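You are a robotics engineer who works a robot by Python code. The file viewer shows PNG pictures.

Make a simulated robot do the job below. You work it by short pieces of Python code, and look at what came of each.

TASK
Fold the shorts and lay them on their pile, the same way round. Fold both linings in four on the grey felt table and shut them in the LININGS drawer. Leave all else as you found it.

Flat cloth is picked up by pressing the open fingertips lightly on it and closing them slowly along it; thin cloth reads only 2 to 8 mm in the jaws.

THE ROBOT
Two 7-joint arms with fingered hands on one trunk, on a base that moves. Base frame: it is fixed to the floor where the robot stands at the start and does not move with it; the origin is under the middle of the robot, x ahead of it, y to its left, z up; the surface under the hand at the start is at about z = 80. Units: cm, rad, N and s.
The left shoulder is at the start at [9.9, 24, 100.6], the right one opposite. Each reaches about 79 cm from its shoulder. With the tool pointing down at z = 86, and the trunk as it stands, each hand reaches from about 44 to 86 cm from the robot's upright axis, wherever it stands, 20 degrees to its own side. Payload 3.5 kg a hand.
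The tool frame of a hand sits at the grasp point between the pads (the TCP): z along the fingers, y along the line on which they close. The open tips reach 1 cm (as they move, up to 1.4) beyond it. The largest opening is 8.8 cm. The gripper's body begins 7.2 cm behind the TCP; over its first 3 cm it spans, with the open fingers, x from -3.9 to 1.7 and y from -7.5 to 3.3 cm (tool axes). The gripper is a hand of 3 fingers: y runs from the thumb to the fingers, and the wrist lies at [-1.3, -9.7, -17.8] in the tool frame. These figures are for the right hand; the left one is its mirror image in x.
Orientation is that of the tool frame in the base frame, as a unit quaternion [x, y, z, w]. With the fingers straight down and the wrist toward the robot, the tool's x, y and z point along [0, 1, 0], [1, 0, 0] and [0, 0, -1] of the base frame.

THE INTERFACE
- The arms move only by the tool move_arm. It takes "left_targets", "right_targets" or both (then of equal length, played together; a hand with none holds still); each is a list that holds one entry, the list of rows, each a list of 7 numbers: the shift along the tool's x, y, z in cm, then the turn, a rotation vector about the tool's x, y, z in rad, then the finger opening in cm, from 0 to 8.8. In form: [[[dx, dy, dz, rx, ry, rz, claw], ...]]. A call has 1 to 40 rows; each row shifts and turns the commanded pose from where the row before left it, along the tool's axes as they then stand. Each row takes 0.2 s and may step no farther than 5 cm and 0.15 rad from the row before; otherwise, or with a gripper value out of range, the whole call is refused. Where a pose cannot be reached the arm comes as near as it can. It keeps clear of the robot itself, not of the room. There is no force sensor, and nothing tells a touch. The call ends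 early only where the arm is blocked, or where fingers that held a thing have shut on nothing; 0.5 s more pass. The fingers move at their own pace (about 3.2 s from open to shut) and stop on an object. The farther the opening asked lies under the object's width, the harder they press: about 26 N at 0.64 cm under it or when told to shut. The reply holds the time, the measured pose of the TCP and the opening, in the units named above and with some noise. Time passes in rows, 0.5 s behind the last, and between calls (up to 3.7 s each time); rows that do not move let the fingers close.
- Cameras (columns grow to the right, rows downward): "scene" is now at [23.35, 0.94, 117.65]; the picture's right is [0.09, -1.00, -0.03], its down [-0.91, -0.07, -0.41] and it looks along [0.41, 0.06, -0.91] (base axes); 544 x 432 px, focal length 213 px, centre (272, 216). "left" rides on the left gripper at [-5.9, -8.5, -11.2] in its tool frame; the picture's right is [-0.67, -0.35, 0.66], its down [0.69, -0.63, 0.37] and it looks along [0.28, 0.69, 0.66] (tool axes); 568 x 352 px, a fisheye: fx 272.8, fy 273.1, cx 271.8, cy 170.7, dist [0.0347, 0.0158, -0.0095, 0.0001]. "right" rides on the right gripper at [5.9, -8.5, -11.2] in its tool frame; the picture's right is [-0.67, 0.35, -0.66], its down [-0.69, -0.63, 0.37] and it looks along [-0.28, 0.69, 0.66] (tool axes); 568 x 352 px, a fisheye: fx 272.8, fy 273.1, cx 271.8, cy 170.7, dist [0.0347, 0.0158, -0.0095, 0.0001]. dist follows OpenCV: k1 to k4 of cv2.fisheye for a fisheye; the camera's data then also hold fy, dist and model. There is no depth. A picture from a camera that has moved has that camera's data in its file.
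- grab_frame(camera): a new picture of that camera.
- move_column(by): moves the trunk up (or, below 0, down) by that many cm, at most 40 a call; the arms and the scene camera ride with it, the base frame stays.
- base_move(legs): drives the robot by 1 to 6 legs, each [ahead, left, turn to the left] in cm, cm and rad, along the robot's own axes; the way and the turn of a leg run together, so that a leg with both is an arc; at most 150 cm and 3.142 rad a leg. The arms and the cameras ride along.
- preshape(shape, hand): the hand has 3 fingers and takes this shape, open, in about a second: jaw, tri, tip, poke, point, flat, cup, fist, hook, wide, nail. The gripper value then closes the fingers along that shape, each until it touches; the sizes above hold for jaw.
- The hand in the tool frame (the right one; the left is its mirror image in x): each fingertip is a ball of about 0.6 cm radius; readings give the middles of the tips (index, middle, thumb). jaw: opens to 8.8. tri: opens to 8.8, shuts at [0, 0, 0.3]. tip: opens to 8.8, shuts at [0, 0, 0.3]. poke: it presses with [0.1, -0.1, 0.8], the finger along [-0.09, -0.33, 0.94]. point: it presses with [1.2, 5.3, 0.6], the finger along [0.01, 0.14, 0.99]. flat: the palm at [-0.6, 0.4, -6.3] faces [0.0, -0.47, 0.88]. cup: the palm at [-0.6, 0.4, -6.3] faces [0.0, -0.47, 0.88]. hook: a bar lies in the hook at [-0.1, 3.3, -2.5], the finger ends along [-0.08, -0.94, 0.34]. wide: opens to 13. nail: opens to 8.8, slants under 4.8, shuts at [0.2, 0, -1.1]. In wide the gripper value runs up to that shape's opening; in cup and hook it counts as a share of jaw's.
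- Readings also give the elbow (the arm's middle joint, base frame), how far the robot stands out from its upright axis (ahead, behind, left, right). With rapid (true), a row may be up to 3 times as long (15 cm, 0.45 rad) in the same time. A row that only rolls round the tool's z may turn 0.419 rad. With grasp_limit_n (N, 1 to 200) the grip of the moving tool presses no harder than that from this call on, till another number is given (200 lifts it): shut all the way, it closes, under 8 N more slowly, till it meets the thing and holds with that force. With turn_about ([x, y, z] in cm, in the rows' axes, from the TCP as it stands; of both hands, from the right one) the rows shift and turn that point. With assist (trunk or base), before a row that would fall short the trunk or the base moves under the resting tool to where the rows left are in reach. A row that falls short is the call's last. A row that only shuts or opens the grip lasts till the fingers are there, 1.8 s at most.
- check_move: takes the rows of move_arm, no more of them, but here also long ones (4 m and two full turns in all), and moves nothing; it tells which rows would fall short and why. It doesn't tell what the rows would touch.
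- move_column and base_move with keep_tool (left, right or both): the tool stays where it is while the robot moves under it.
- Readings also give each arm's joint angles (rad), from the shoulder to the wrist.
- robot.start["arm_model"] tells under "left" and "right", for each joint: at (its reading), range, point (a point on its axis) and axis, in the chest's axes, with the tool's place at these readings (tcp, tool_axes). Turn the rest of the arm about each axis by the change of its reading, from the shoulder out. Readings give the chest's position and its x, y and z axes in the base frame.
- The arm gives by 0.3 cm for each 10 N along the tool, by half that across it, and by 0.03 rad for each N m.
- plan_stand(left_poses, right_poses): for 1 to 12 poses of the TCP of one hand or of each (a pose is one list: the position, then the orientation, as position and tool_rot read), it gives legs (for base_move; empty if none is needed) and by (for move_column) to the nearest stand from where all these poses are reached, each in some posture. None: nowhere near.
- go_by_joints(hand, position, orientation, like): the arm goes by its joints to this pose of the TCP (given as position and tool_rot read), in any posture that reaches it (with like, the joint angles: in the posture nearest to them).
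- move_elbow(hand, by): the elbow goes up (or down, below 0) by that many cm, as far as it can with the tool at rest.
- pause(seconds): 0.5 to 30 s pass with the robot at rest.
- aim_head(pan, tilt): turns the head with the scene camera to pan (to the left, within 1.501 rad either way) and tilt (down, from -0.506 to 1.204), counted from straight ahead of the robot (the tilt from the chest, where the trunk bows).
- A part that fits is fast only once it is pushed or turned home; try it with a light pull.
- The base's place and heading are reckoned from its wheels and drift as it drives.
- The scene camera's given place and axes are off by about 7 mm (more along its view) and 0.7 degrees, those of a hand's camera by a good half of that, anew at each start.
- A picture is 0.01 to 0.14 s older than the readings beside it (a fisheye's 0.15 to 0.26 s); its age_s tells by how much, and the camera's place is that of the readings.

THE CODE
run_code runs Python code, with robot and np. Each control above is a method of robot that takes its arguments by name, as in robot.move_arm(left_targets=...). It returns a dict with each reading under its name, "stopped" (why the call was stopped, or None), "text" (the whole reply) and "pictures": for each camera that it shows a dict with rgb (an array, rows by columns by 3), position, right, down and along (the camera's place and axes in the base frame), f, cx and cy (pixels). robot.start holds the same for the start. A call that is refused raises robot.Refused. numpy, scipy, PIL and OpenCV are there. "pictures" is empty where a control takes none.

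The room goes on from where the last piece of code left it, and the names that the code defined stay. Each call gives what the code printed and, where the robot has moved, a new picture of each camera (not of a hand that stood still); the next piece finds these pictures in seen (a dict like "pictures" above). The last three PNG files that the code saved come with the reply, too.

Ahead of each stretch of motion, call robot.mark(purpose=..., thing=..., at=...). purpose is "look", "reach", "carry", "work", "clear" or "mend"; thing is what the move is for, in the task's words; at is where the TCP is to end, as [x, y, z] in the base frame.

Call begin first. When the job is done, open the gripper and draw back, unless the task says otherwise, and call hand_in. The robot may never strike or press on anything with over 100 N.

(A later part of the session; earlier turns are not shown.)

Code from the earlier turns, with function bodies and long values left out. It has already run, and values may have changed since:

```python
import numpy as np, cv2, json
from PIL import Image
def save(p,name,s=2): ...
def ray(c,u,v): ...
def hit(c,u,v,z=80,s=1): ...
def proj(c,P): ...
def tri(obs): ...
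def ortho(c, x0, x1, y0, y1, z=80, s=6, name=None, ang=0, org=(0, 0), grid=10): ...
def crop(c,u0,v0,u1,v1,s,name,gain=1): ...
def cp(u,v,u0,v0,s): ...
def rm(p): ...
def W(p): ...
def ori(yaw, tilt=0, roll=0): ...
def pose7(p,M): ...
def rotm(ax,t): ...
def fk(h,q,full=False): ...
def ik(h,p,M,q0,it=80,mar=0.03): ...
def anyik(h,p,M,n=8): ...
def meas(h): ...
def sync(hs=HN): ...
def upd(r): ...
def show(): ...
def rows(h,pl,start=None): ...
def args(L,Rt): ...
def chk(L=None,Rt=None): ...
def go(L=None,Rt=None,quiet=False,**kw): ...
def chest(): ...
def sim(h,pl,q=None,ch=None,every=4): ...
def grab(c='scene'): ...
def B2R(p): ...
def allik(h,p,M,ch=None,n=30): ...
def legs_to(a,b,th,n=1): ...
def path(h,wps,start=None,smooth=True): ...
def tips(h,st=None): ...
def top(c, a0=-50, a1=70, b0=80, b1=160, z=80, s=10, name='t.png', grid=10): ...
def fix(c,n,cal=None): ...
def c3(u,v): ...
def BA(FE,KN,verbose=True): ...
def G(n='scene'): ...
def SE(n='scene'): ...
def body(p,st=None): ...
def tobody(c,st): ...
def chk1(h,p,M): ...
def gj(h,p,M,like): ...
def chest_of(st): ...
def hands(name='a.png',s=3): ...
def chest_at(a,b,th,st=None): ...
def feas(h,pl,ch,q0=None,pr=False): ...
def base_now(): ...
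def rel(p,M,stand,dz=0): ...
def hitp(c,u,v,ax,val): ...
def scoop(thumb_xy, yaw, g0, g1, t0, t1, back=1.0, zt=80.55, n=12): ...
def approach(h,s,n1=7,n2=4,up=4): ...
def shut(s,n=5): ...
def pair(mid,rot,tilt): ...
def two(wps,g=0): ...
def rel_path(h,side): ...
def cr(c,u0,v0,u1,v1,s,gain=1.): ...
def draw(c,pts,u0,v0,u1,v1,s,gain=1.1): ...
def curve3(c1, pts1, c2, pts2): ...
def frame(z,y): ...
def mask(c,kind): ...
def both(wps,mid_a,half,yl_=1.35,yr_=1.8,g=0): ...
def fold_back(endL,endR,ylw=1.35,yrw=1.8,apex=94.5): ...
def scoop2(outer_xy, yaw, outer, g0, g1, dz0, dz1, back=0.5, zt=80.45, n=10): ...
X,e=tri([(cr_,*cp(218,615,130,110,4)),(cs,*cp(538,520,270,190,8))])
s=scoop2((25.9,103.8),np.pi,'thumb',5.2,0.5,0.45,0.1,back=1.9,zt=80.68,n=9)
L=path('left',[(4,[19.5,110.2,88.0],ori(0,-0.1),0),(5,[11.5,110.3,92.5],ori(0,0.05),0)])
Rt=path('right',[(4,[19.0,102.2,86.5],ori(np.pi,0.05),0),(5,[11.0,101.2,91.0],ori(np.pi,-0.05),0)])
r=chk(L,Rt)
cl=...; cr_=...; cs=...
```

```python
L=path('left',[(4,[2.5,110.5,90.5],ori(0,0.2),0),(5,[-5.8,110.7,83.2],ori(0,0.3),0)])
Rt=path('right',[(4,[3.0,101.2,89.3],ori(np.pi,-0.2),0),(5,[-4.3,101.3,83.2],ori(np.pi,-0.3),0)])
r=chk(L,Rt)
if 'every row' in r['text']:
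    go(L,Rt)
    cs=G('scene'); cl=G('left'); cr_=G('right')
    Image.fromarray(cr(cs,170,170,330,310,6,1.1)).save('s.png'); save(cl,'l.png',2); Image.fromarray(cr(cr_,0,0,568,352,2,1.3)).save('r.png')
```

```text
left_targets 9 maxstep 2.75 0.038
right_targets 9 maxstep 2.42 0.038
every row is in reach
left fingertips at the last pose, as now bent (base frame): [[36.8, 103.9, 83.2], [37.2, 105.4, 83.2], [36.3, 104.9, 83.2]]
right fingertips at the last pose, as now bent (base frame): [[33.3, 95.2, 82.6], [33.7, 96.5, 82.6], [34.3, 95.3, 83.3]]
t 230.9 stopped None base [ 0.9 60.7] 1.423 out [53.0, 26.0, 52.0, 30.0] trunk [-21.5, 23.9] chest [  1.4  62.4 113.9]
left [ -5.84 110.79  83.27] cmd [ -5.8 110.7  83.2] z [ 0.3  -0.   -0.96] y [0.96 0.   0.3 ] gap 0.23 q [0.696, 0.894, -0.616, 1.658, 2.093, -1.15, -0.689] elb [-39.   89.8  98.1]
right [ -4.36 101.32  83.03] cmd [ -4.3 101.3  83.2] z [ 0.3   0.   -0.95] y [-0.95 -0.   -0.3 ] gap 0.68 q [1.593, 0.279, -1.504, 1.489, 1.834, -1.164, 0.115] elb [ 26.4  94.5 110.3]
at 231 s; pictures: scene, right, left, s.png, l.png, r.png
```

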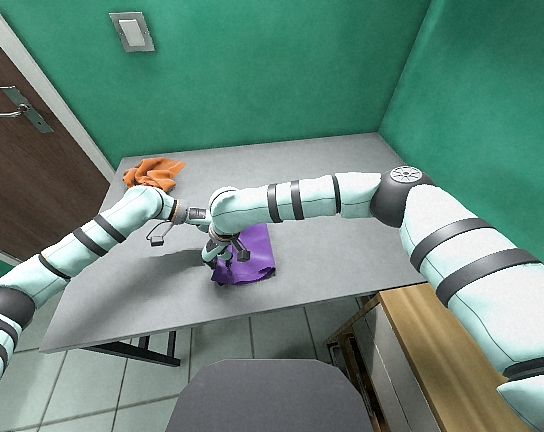

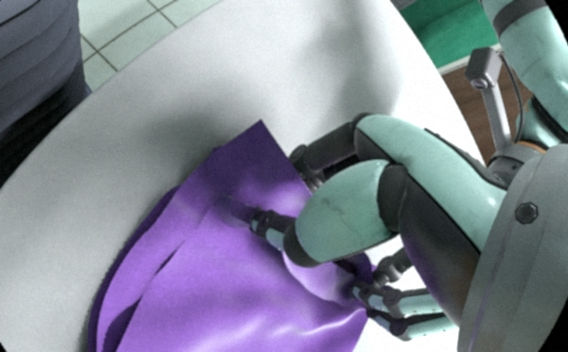

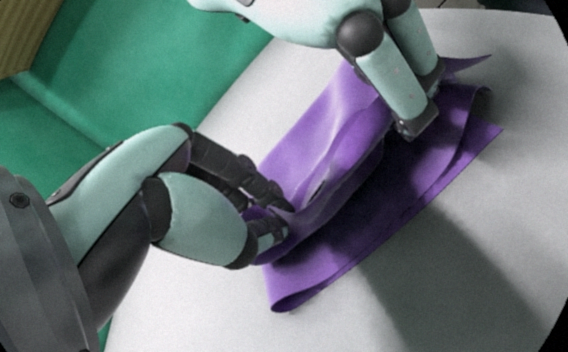

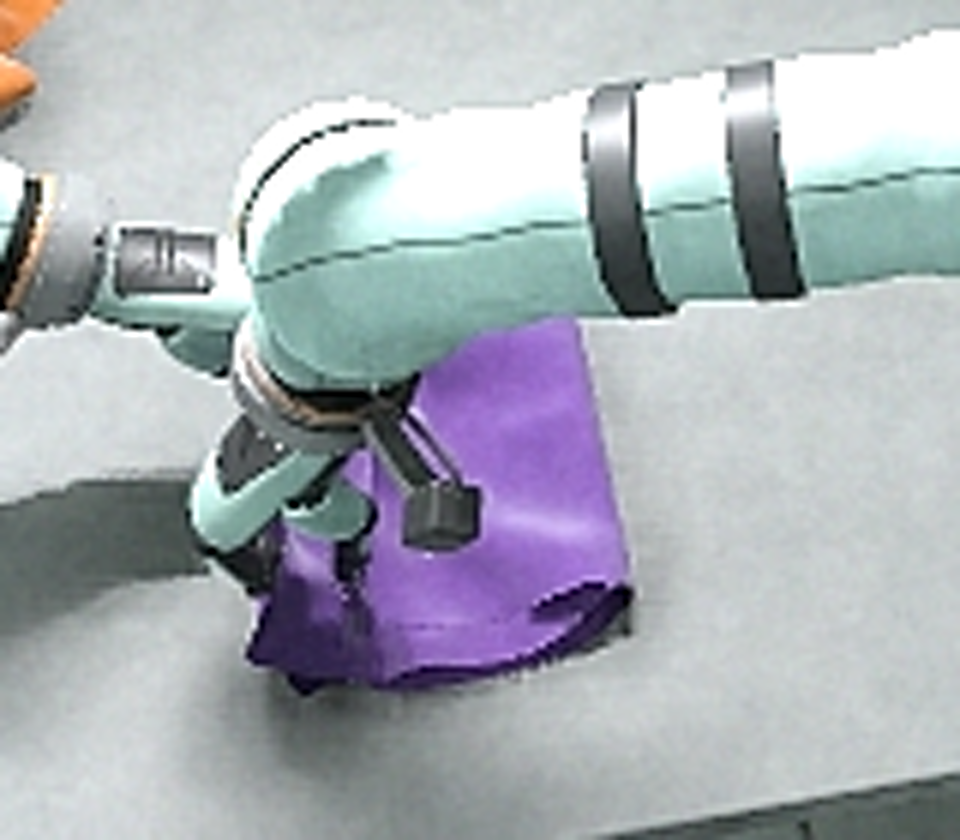

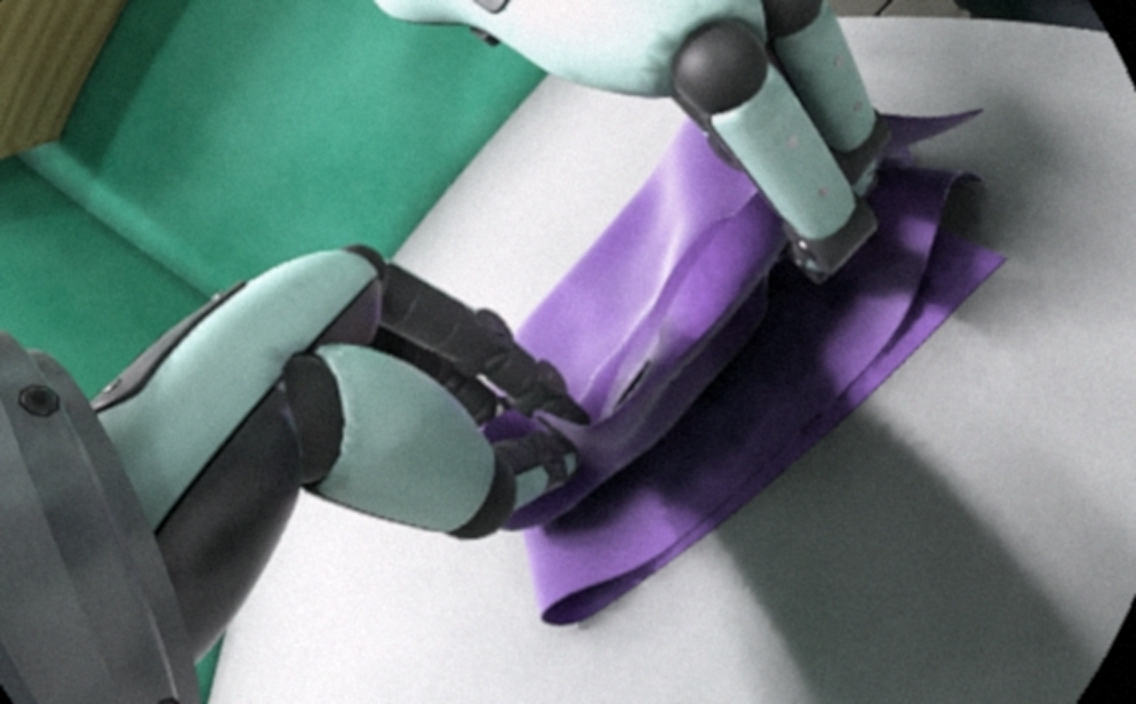

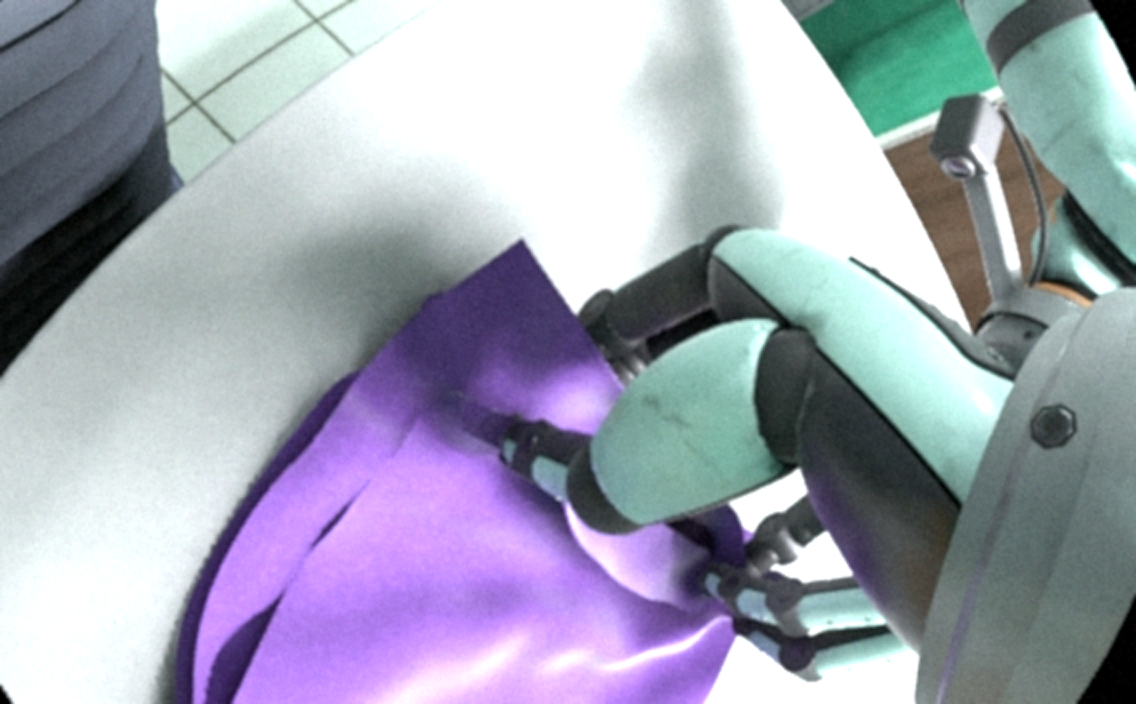

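```python
L=path('left',[(1,[-6.3,110.8,83.0],ori(0,0.3),0),(6,[-8.6,110.8,83.1],ori(0,0.15),3.0),(4,[-13,111,84.6],ori(0,0.1),3.6),(5,[-19,113,94],ori(0.2,0.1),4)])
Rt=path('right',[(1,[-4.8,101.2,83.1],ori(np.pi,-0.3),0),(6,[-7.0,101.0,83.4],ori(np.pi,-0.15),3.2),(4,[-10.5,100.8,85.5],ori(np.pi,-0.1),3.8),(5,[-6,101,96],ori(np.pi-.2,0),4)])
r=chk(L,Rt)
if 'every row' in r['text']:
    robot.mark(purpose='clear',thing='purple lining',at=list(W([-12,107,95])))
    go(L,Rt)
    cs=G('scene'); cl=G('left'); cr_=G('right')
    save(cs,'s.png',2); save(cl,'l.png',2); save(cr_,'r.png',2)
```

```text
left_targets 16 maxstep 2.94 0.04
right_targets 16 maxstep 3.03 0.045
every row is in reach
left fingertips at the last pose, as now bent (base frame): [[25.6, 111.1, 93.8], [25.6, 112.6, 93.9], [24.9, 112.0, 94.0]]
right fingertips at the last pose, as now bent (base frame): [[31.4, 95.8, 95.6], [32.1, 97.0, 95.6], [32.6, 95.6, 96.0]]
t 235.2 stopped None base [ 0.9 60.7] 1.423 out [52.0, 26.0, 58.0, 32.0] trunk [-21.5, 23.9] chest [  1.4  62.4 113.8]
left [-19.07 112.97  94.  ] cmd [-19. 113.  94.] z [ 0.1   0.02 -0.99] y [0.97 0.2  0.1 ] gap 3.84 q [0.754, 1.325, -0.515, 1.766, 2.286, -1.288, -0.436] elb [-46.2  87.6 108.9]
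right [ -6.05 100.96  95.92] cmd [ -6. 101.  96.] z [ 0.  0. -1.] y [-0.98  0.2  -0.  ] gap 3.91 q [1.696, 0.504, -1.335, 1.784, 1.768, -1.012, 0.405] elb [ 31.9  94.3 115.8]
at 235 s; pictures: scene, right, left, s.png, l.png, r.png
```

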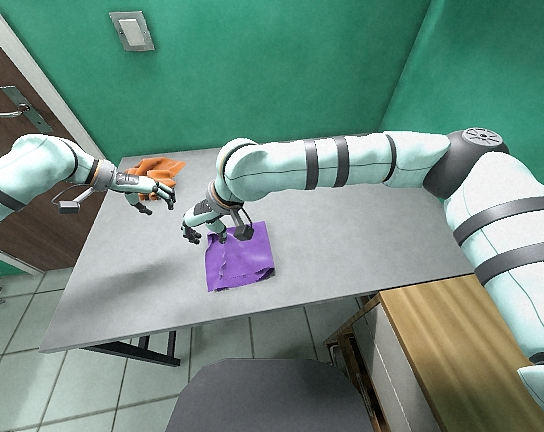

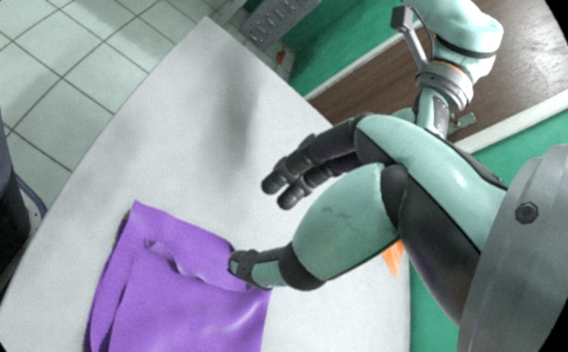

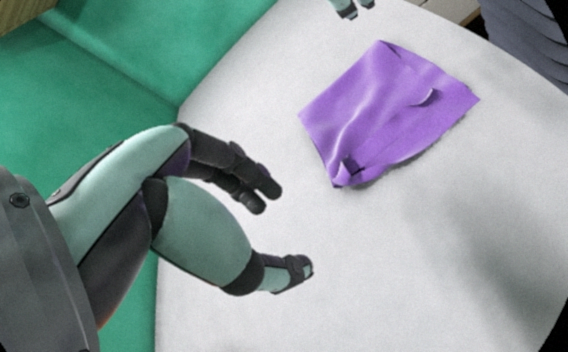

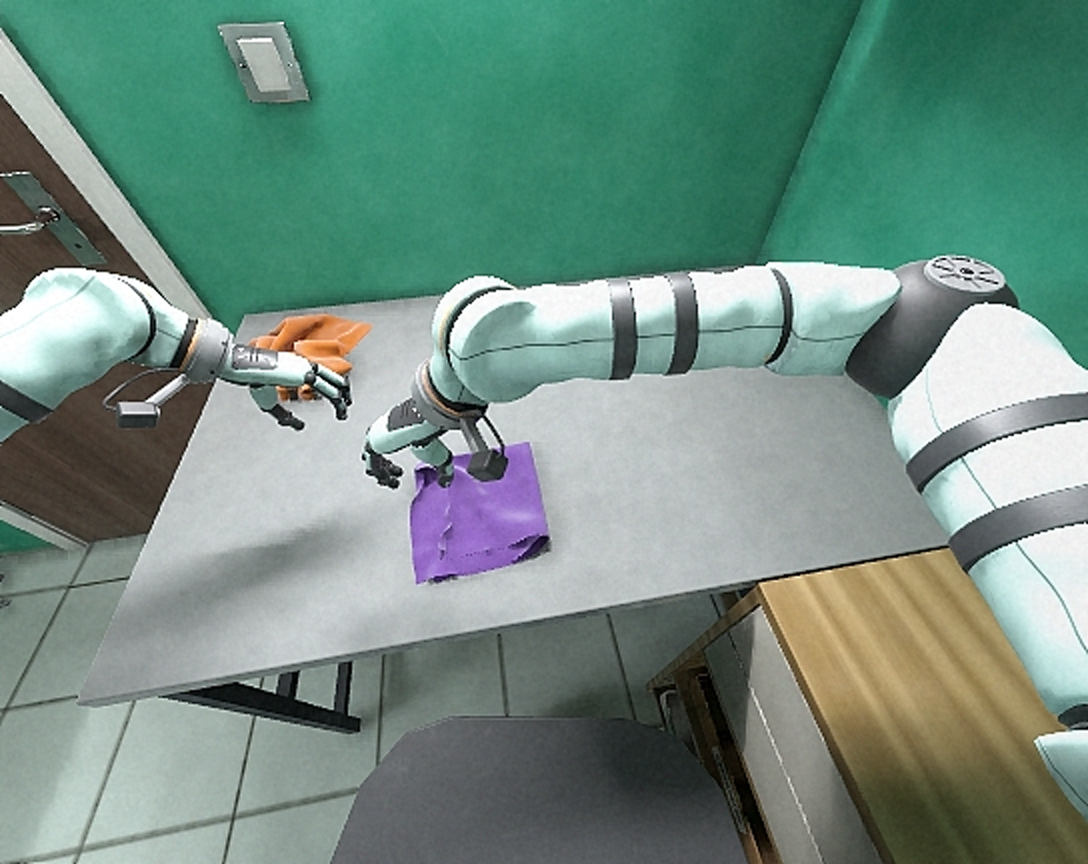

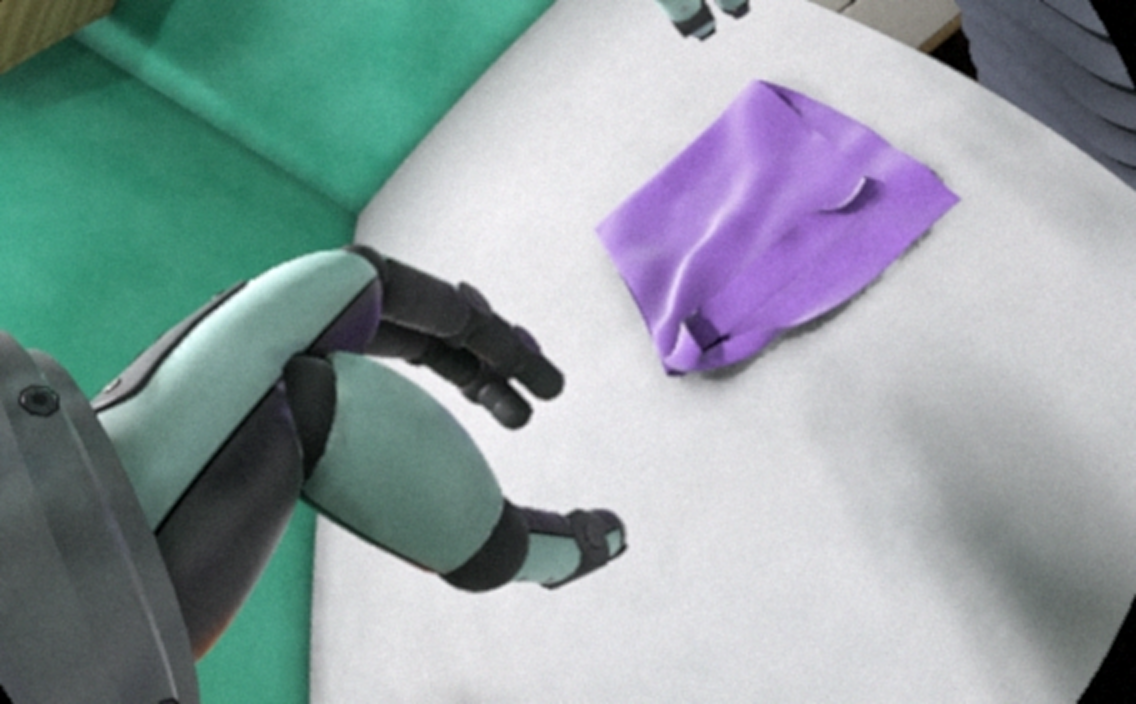

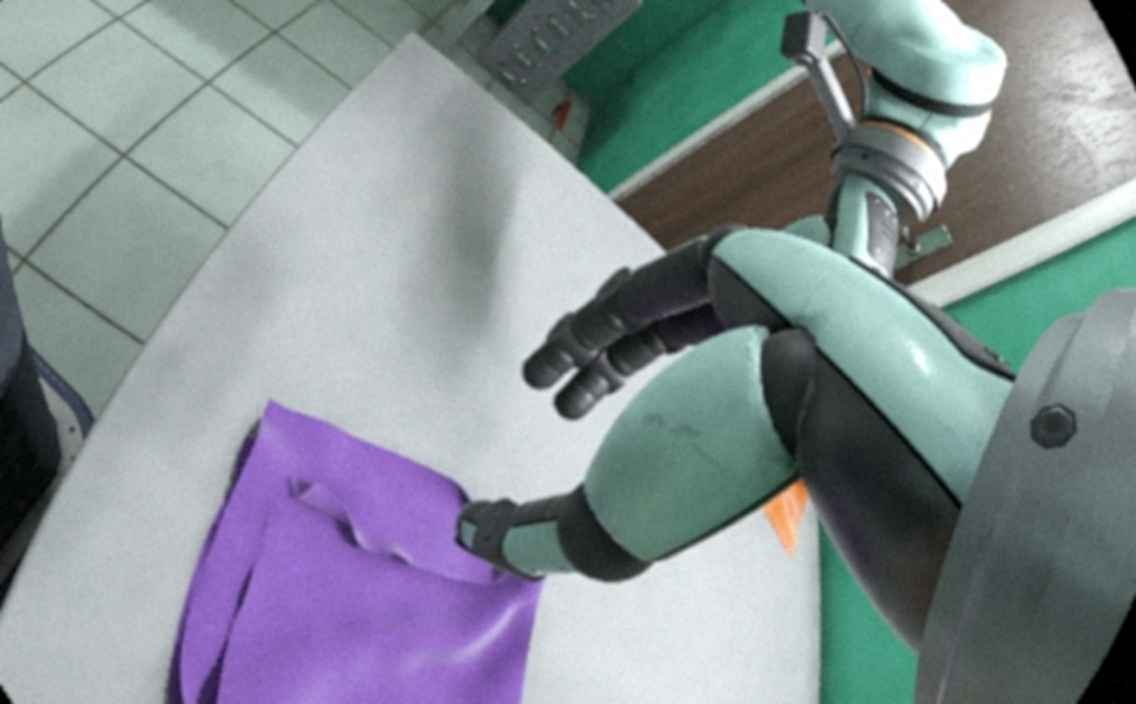

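```python
ims=[top(c,-18,16,90,120,81,22,None,5) for c in (cs,cl,cr_)]
Image.fromarray(np.hstack(ims)).save('t.png')
Image.fromarray(cr(cl,285,30,495,200,6,1.0)).save('a.png')
Image.fromarray(cr(cr_,70,185,290,352,6,1.1)).save('b.png')
```

```text
at 235 s; pictures: a.png, b.png
```

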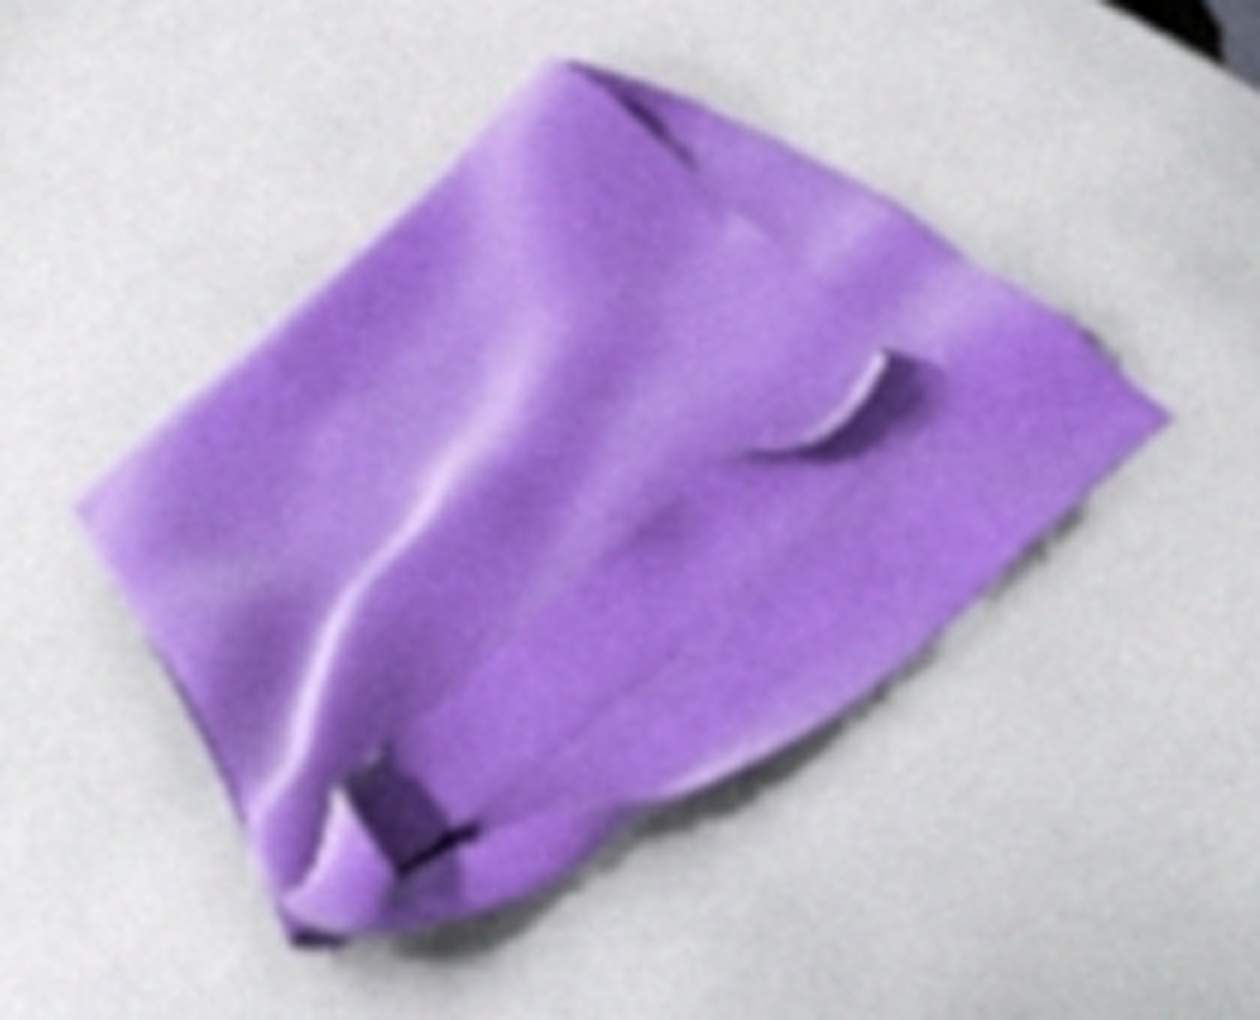

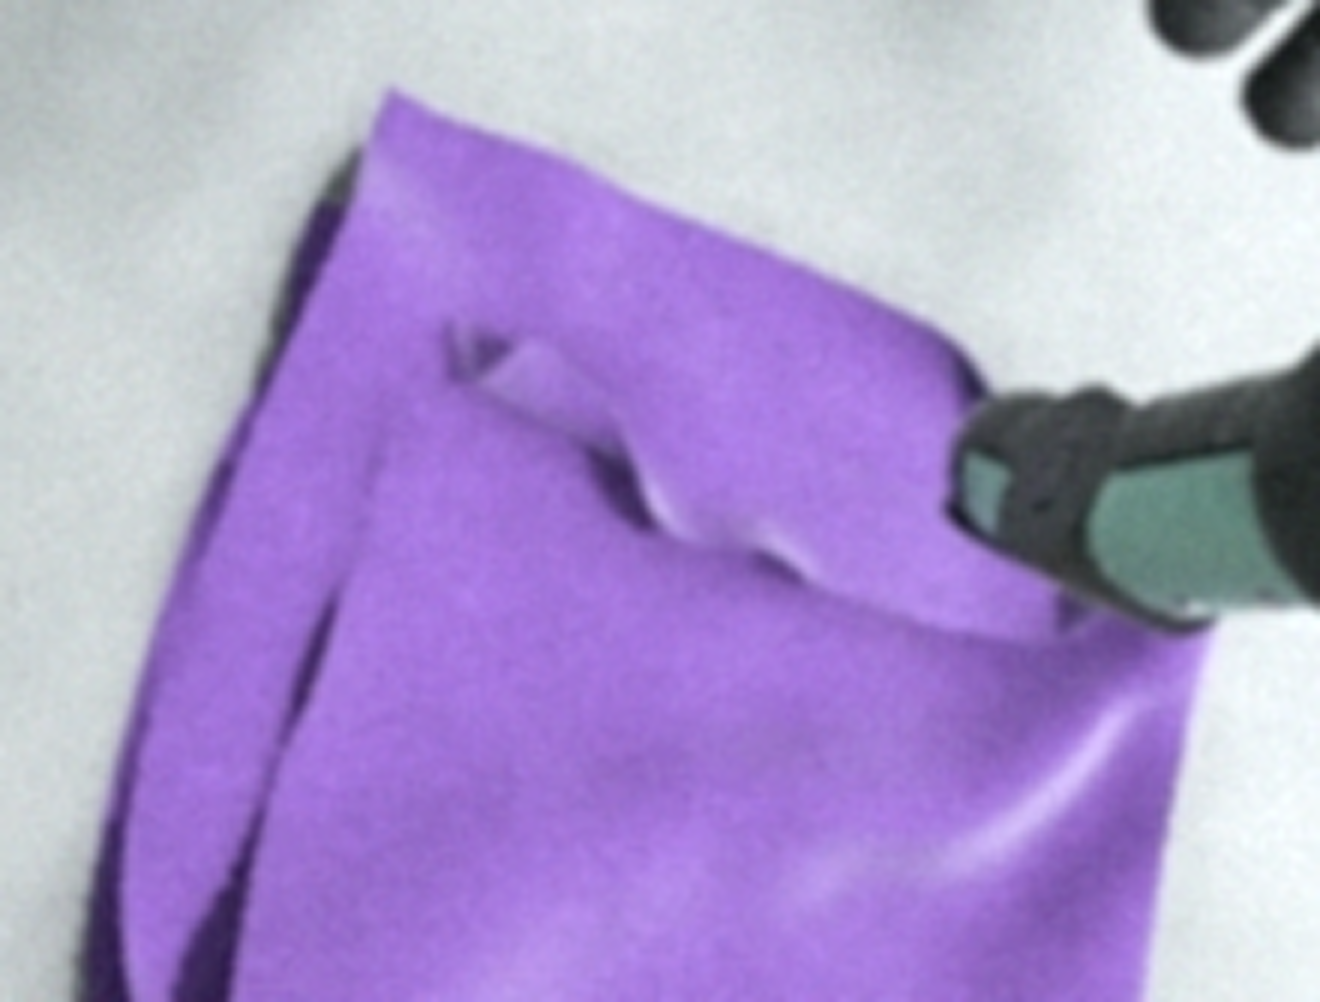

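View t.png

```text
The path t.png is not an absolute path, it should start with `/`. Maybe you meant /t.png?
```

```python
import os;print(os.getcwd())
ims=[top(c,-16,14,92,118,81,20,None,5) for c in (cs,cl,cr_)]
Image.fromarray(np.hstack(ims)).save('t2.png')
```

```text
/workdir/runs/start0
at 235 s; pictures: t2.png
```

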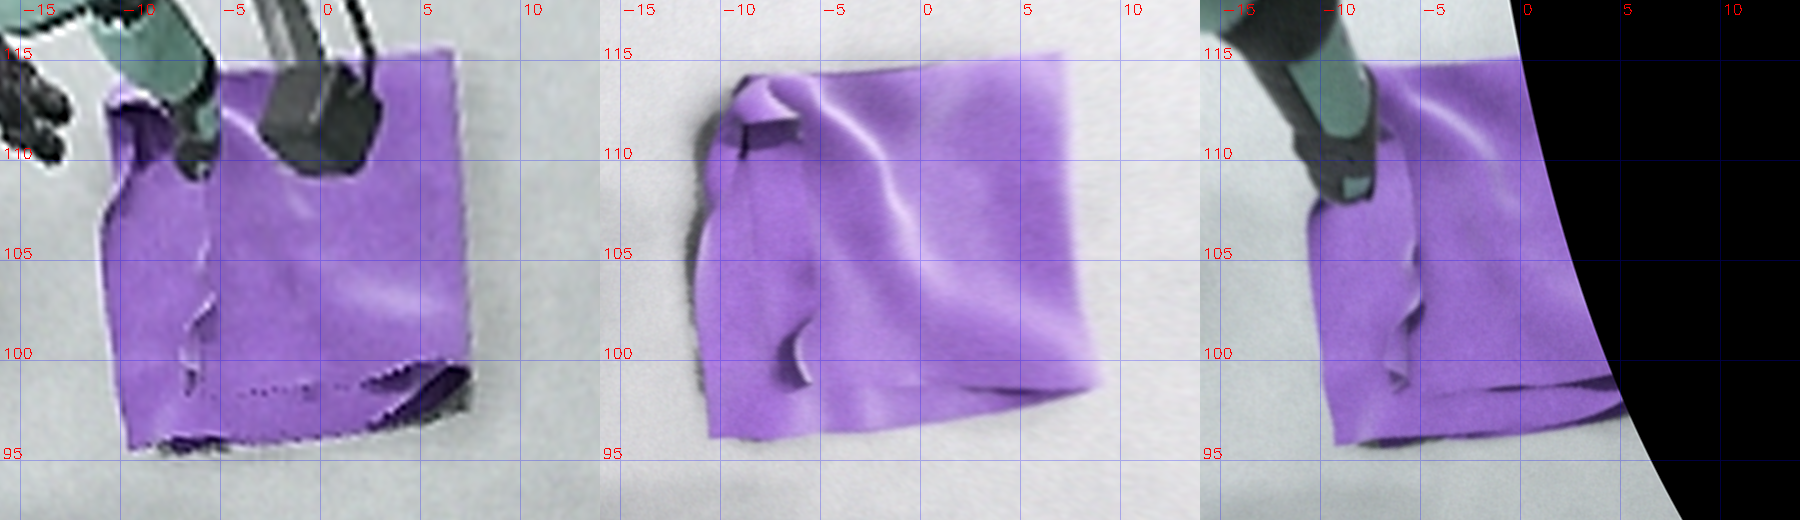

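```python
def T2(*o):
    X,e=tri(list(o));print(np.round(rm(X),1),e)
l=lambda u,v:(cl,*cp(u,v,285,30,6)); r_=lambda u,v:(cr_,*cp(u,v,70,185,6))
T2(l(1170,418),r_(390,88))
for q in [(545,340),(455,325),(480,345),(460,380),(620,410)]:
    print(q,end=' ');T2(l(885,352),r_(*q))
for q in [(545,340),(620,410),(690,540)]:
    print(q,end=' ');T2(l(815,440),r_(*q))
Image.fromarray(cr(cs,195,215,285,300,12,1.1)).save('a.png')
```

```text
[-9.7 95.8 79.9] [array([-0.6,  0.2]), array([-0.4, -0.5])]
(545, 340) [-6.6 99.4 82.3] [array([-2.2,  0.6]), array([-1.7, -2. ])]
(455, 325) [-6.1 98.7 81.5] [array([ 2.7, -0.9]), array([2.3, 2.5])]
(480, 345) [-6.1 98.9 81.6] [array([ 0.6, -0.2]), array([0.5, 0.5])]
(460, 380) [-5.6 98.9 81.1] [array([-0.2,  0.1]), array([-0.2, -0.2])]
(620, 410) [ -6.4 100.1  82.5] [array([-9.5,  2. ]), array([-7.3, -8.5])]
(545, 340) [ -6.7 100.5  81.2] [array([ 5.2, -1.6]), array([4.3, 4.3])]
(620, 410) [ -6.4 101.2  81.4] [array([-2.1,  0.5]), array([-1.7, -1.8])]
(690, 540) [ -5.5 102.2  81.2] [array([-12.3,   1.7]), array([ -9.7, -10.5])]
at 235 s; pictures: a.png
```

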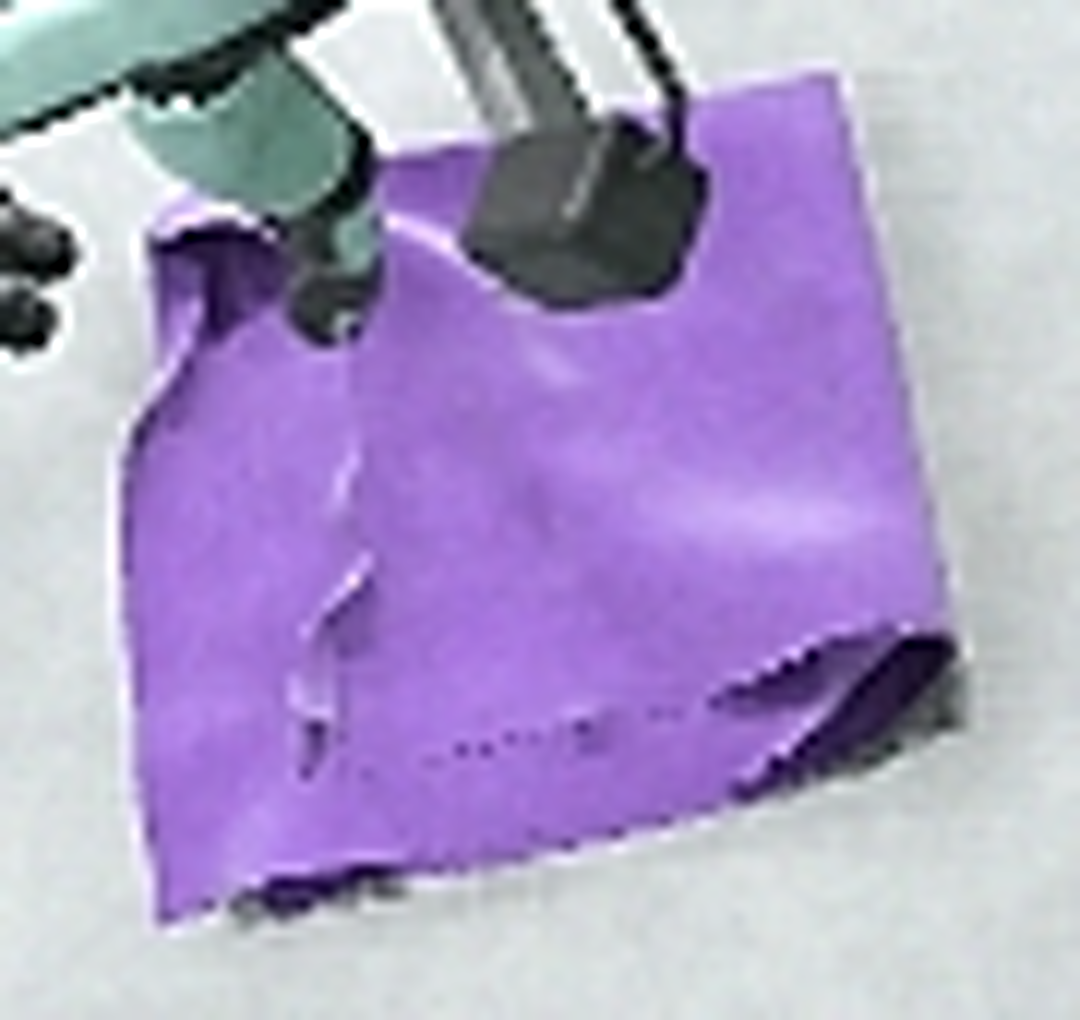

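```python
def tipat(T,M,g,which):
    h=(g+1.25)/2;s=1 if which=='thumb' else -1
    return np.array(T,float)+s*h*M[:,1]-.25*M[:,2]
MR=ori(np.pi,0.3);ML=ori(0,-0.3);g=4
Rt=path('right',[(6,tipat([-2.8,100.2,84.0],MR,g,'thumb'),MR,g),(3,tipat([-4.2,100.3,81.35],MR,g,'thumb'),MR,g),(5,tipat([-9.5,100.6,81.4],MR,g,'thumb'),MR,g),(2,tipat([-11.5,100.6,83],MR,g,'thumb'),MR,g),(5,[-6,100,96],ori(np.pi-.3,0.1),g)])
L=path('left',[(6,tipat([-3.4,110.8,85.0],ML,g,'f'),ML,g),(3,tipat([-4.8,110.8,81.9],ML,g,'f'),ML,g),(5,tipat([-10.2,111.3,81.9],ML,g,'f'),ML,g),(2,tipat([-12.5,111.6,83.5],ML,g,'f'),ML,g),(5,[-21,115,95],ori(0.4,0.0),g)])
r=chk(L,Rt)
if 'every row' in r['text']:
    robot.mark(purpose='work',thing='purple lining',at=list(W([-12,105,82])))
    go(L,Rt)
    cs=G('scene'); cl=G('left'); cr_=G('right')
    ims=[top(c,-16,14,92,118,81,20,None,5) for c in (cs,cl,cr_)]
    Image.fromarray(np.hstack(ims)).save('t2.png')
    Image.fromarray(cr(cs,195,215,285,300,12,1.1)).save('a.png')
```

```text
left_targets 21 maxstep 3.34 0.1
right_targets 21 maxstep 3.8 0.072
every row is in reach
left fingertips at the last pose, as now bent (base frame): [[26.4, 114.0, 94.6], [26.4, 115.4, 94.6], [21.3, 114.4, 94.8]]
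right fingertips at the last pose, as now bent (base frame): [[29.8, 96.1, 95.9], [30.7, 97.3, 95.9], [34.1, 93.2, 95.5]]
t 239.9 stopped None base [ 0.9 60.7] 1.423 out [55.0, 26.0, 58.0, 32.0] trunk [-21.5, 23.9] chest [  1.3  62.4 113.8]
left [-21.08 114.94  95.06] cmd [-21. 115.  95.] z [ 0.  0. -1.] y [0.92 0.39 0.  ] gap 3.84 q [0.866, 1.395, -0.628, 1.761, 2.176, -1.241, -0.222] elb [-46.3  87.9 111.7]
right [-6.03 99.88 95.94] cmd [ -6. 100.  96.] z [-0.1   0.03 -0.99] y [-0.95  0.29  0.1 ] gap 3.93 q [1.604, 0.548, -1.288, 1.92, 1.522, -0.979, 0.635] elb [ 33.9  93.7 113.5]
at 240 s; pictures: scene, right, left, t2.png, a.png
```

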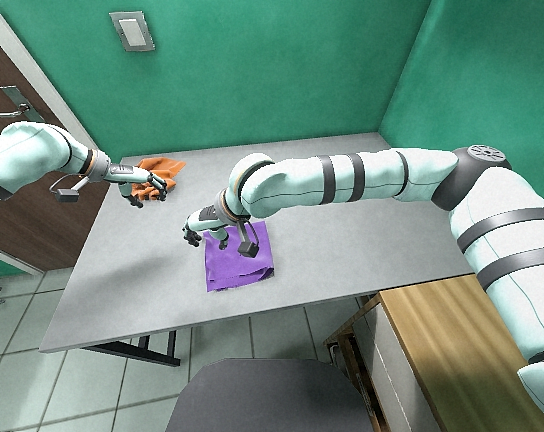

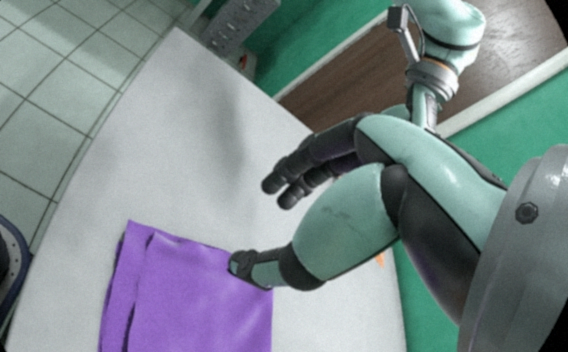

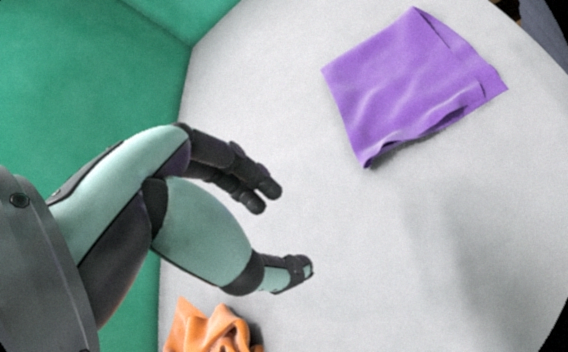

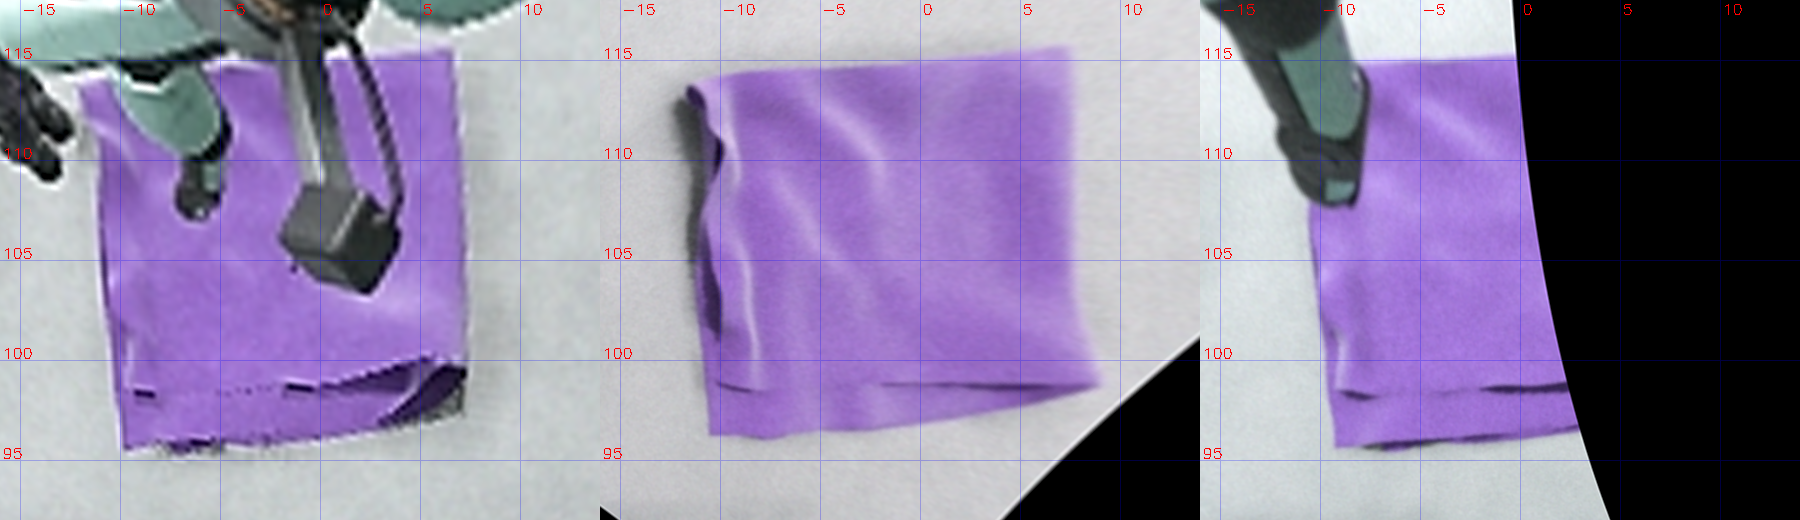

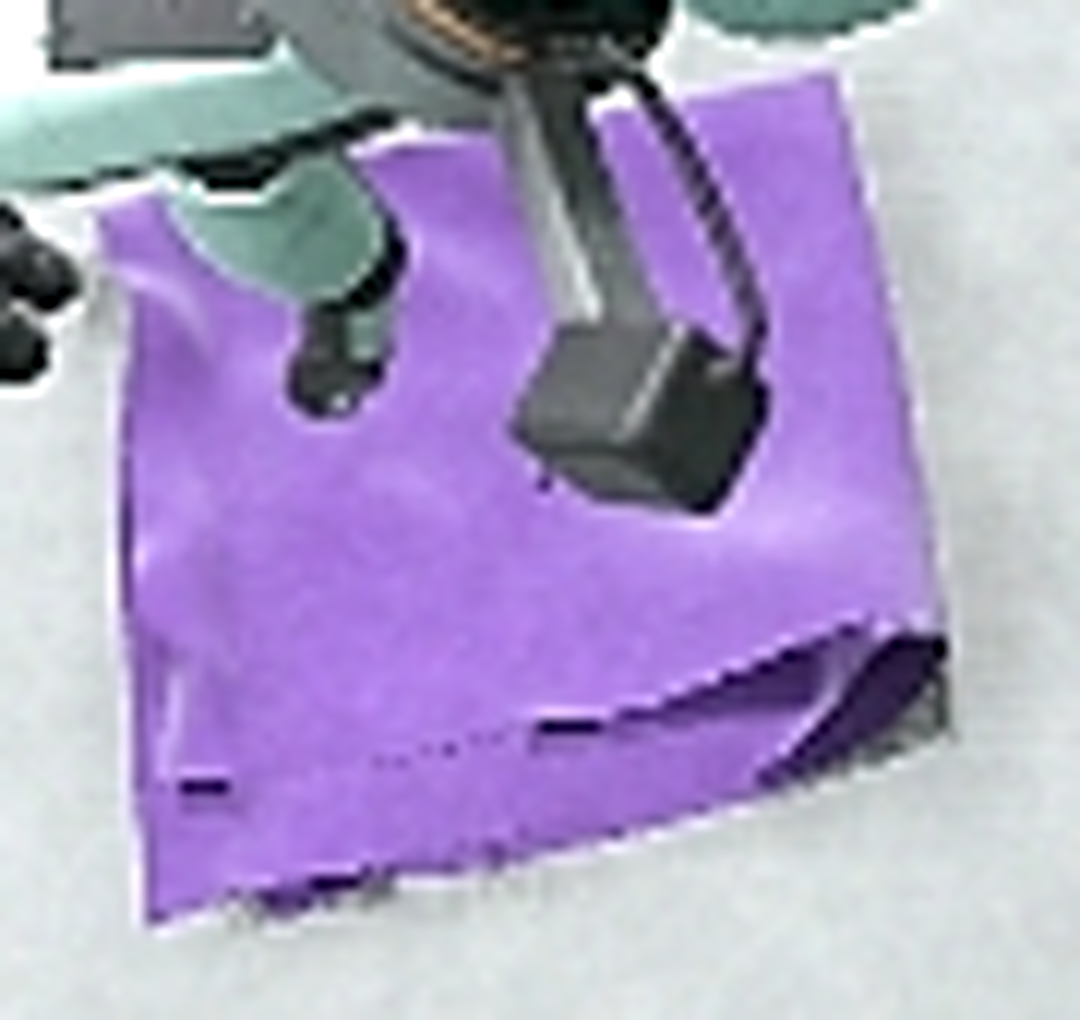

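```python
cs_old=cs; cl_old=cl
top(cs,-60,20,80,165,80,10,'t.png',10)
print(base_now())
```

```text
(np.float64(0.8612700399636943), np.float64(60.682823878905474), 1.423)
at 240 s; pictures: t.png
```

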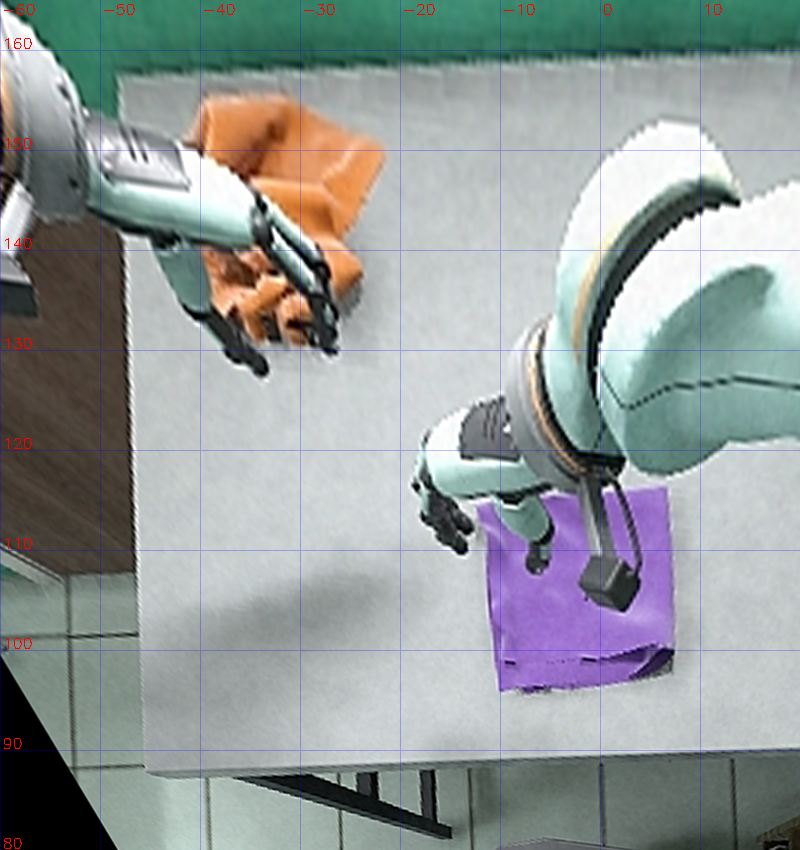

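```python
robot.mark(purpose='reach',thing='orange lining',at=list(W([-30,135,83])))
lg=legs_to(-29.5,61.5,1.606);print(lg)
r=upd(robot.base_move(legs=lg,keep_tool='right'));sync();print(r['stopped']);show()
cs=G('scene');cl=G('left');cr_=G('right')
save(cs,'s.png',2)
top(cs,-60,20,80,165,80,10,'t.png',10)
```

```text
[[-0.8936902637245276, 30.40155464930766, 0.18300000000000005]]
None
t 246.3 stopped None base [-29.   61.1] 1.617 out [55.0, 26.0, 58.0, 60.0] trunk [-21.6, 23.9] chest [-29.   63.  113.8]
left [-61.   110.38  95.02] cmd [-61.   110.38  95.02] z [ 0.  0. -1.] y [0.83 0.56 0.  ] gap 3.84 q [0.867, 1.393, -0.63, 1.758, 2.176, -1.244, -0.223] elb [-80.6  79.1 111.6]
right [-6.01 99.85 95.95] cmd [-6.01 99.85 95.95] z [-0.09  0.03 -1.  ] y [-0.95  0.29  0.1 ] gap 3.93 q [1.047, 1.801, -1.052, 2.271, 2.377, -0.761, -0.59] elb [ 23.1  76.5 121. ]
at 246 s; pictures: scene, left, s.png, t.png
```

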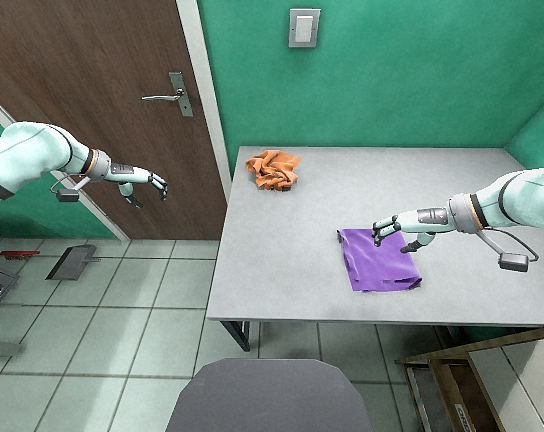

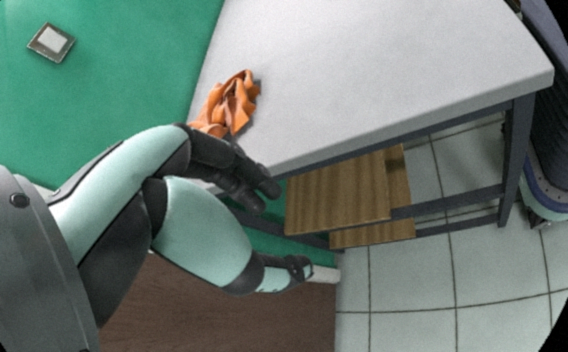

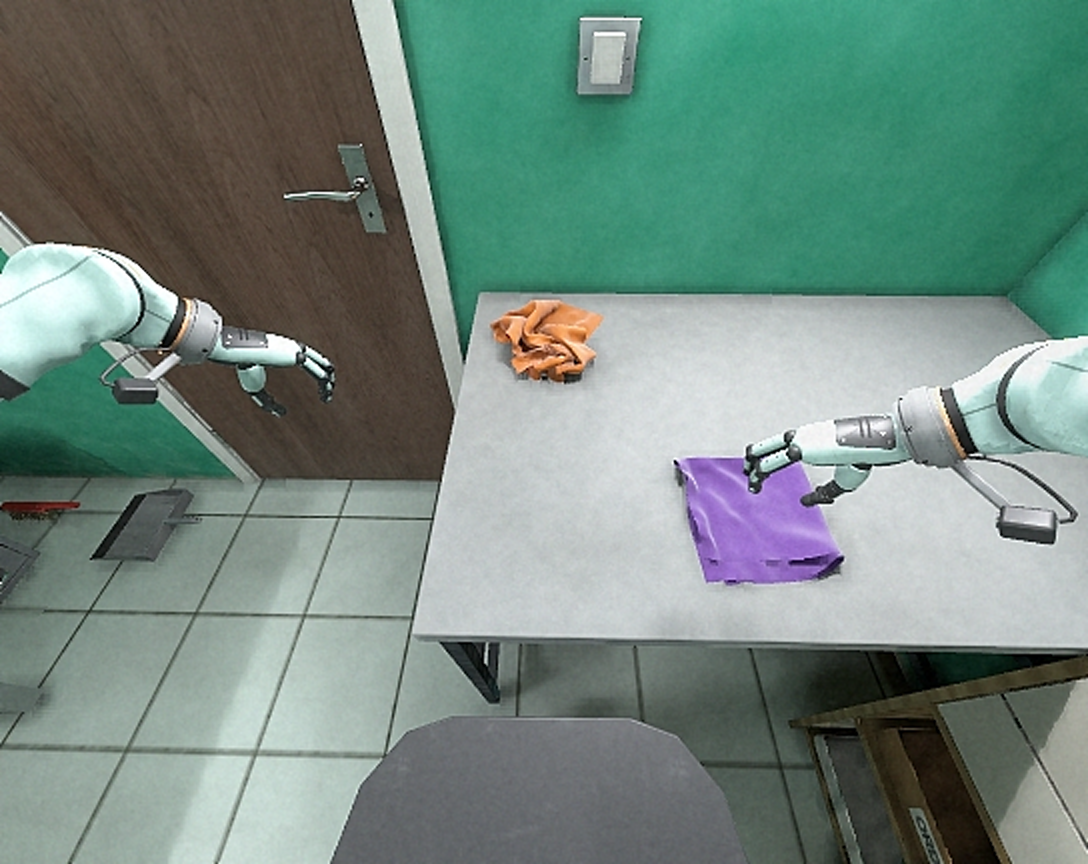

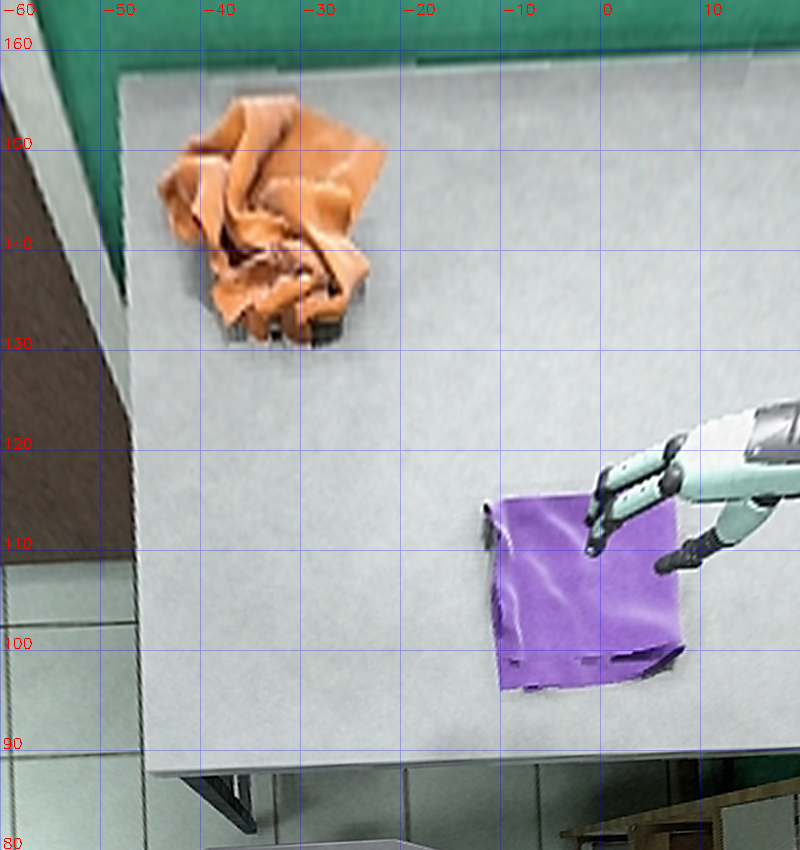

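```python
def Gavg(n,k=5):
    c=G(n);acc=np.asarray(c['rgb']).astype(float)
    for i in range(k-1): acc+=np.asarray(grab(n)['rgb'])
    c=dict(c);c['rgb']=(acc/k).astype(np.uint8);return c
cs=Gavg('scene');cl=Gavg('left')
Image.fromarray(cr(cs,240,143,310,200,16,1.0)).save('a.png')
Image.fromarray(cr(cl,185,60,275,145,12,1.0)).save('b.png')
```

```text
at 246 s; pictures: a.png, b.png
```

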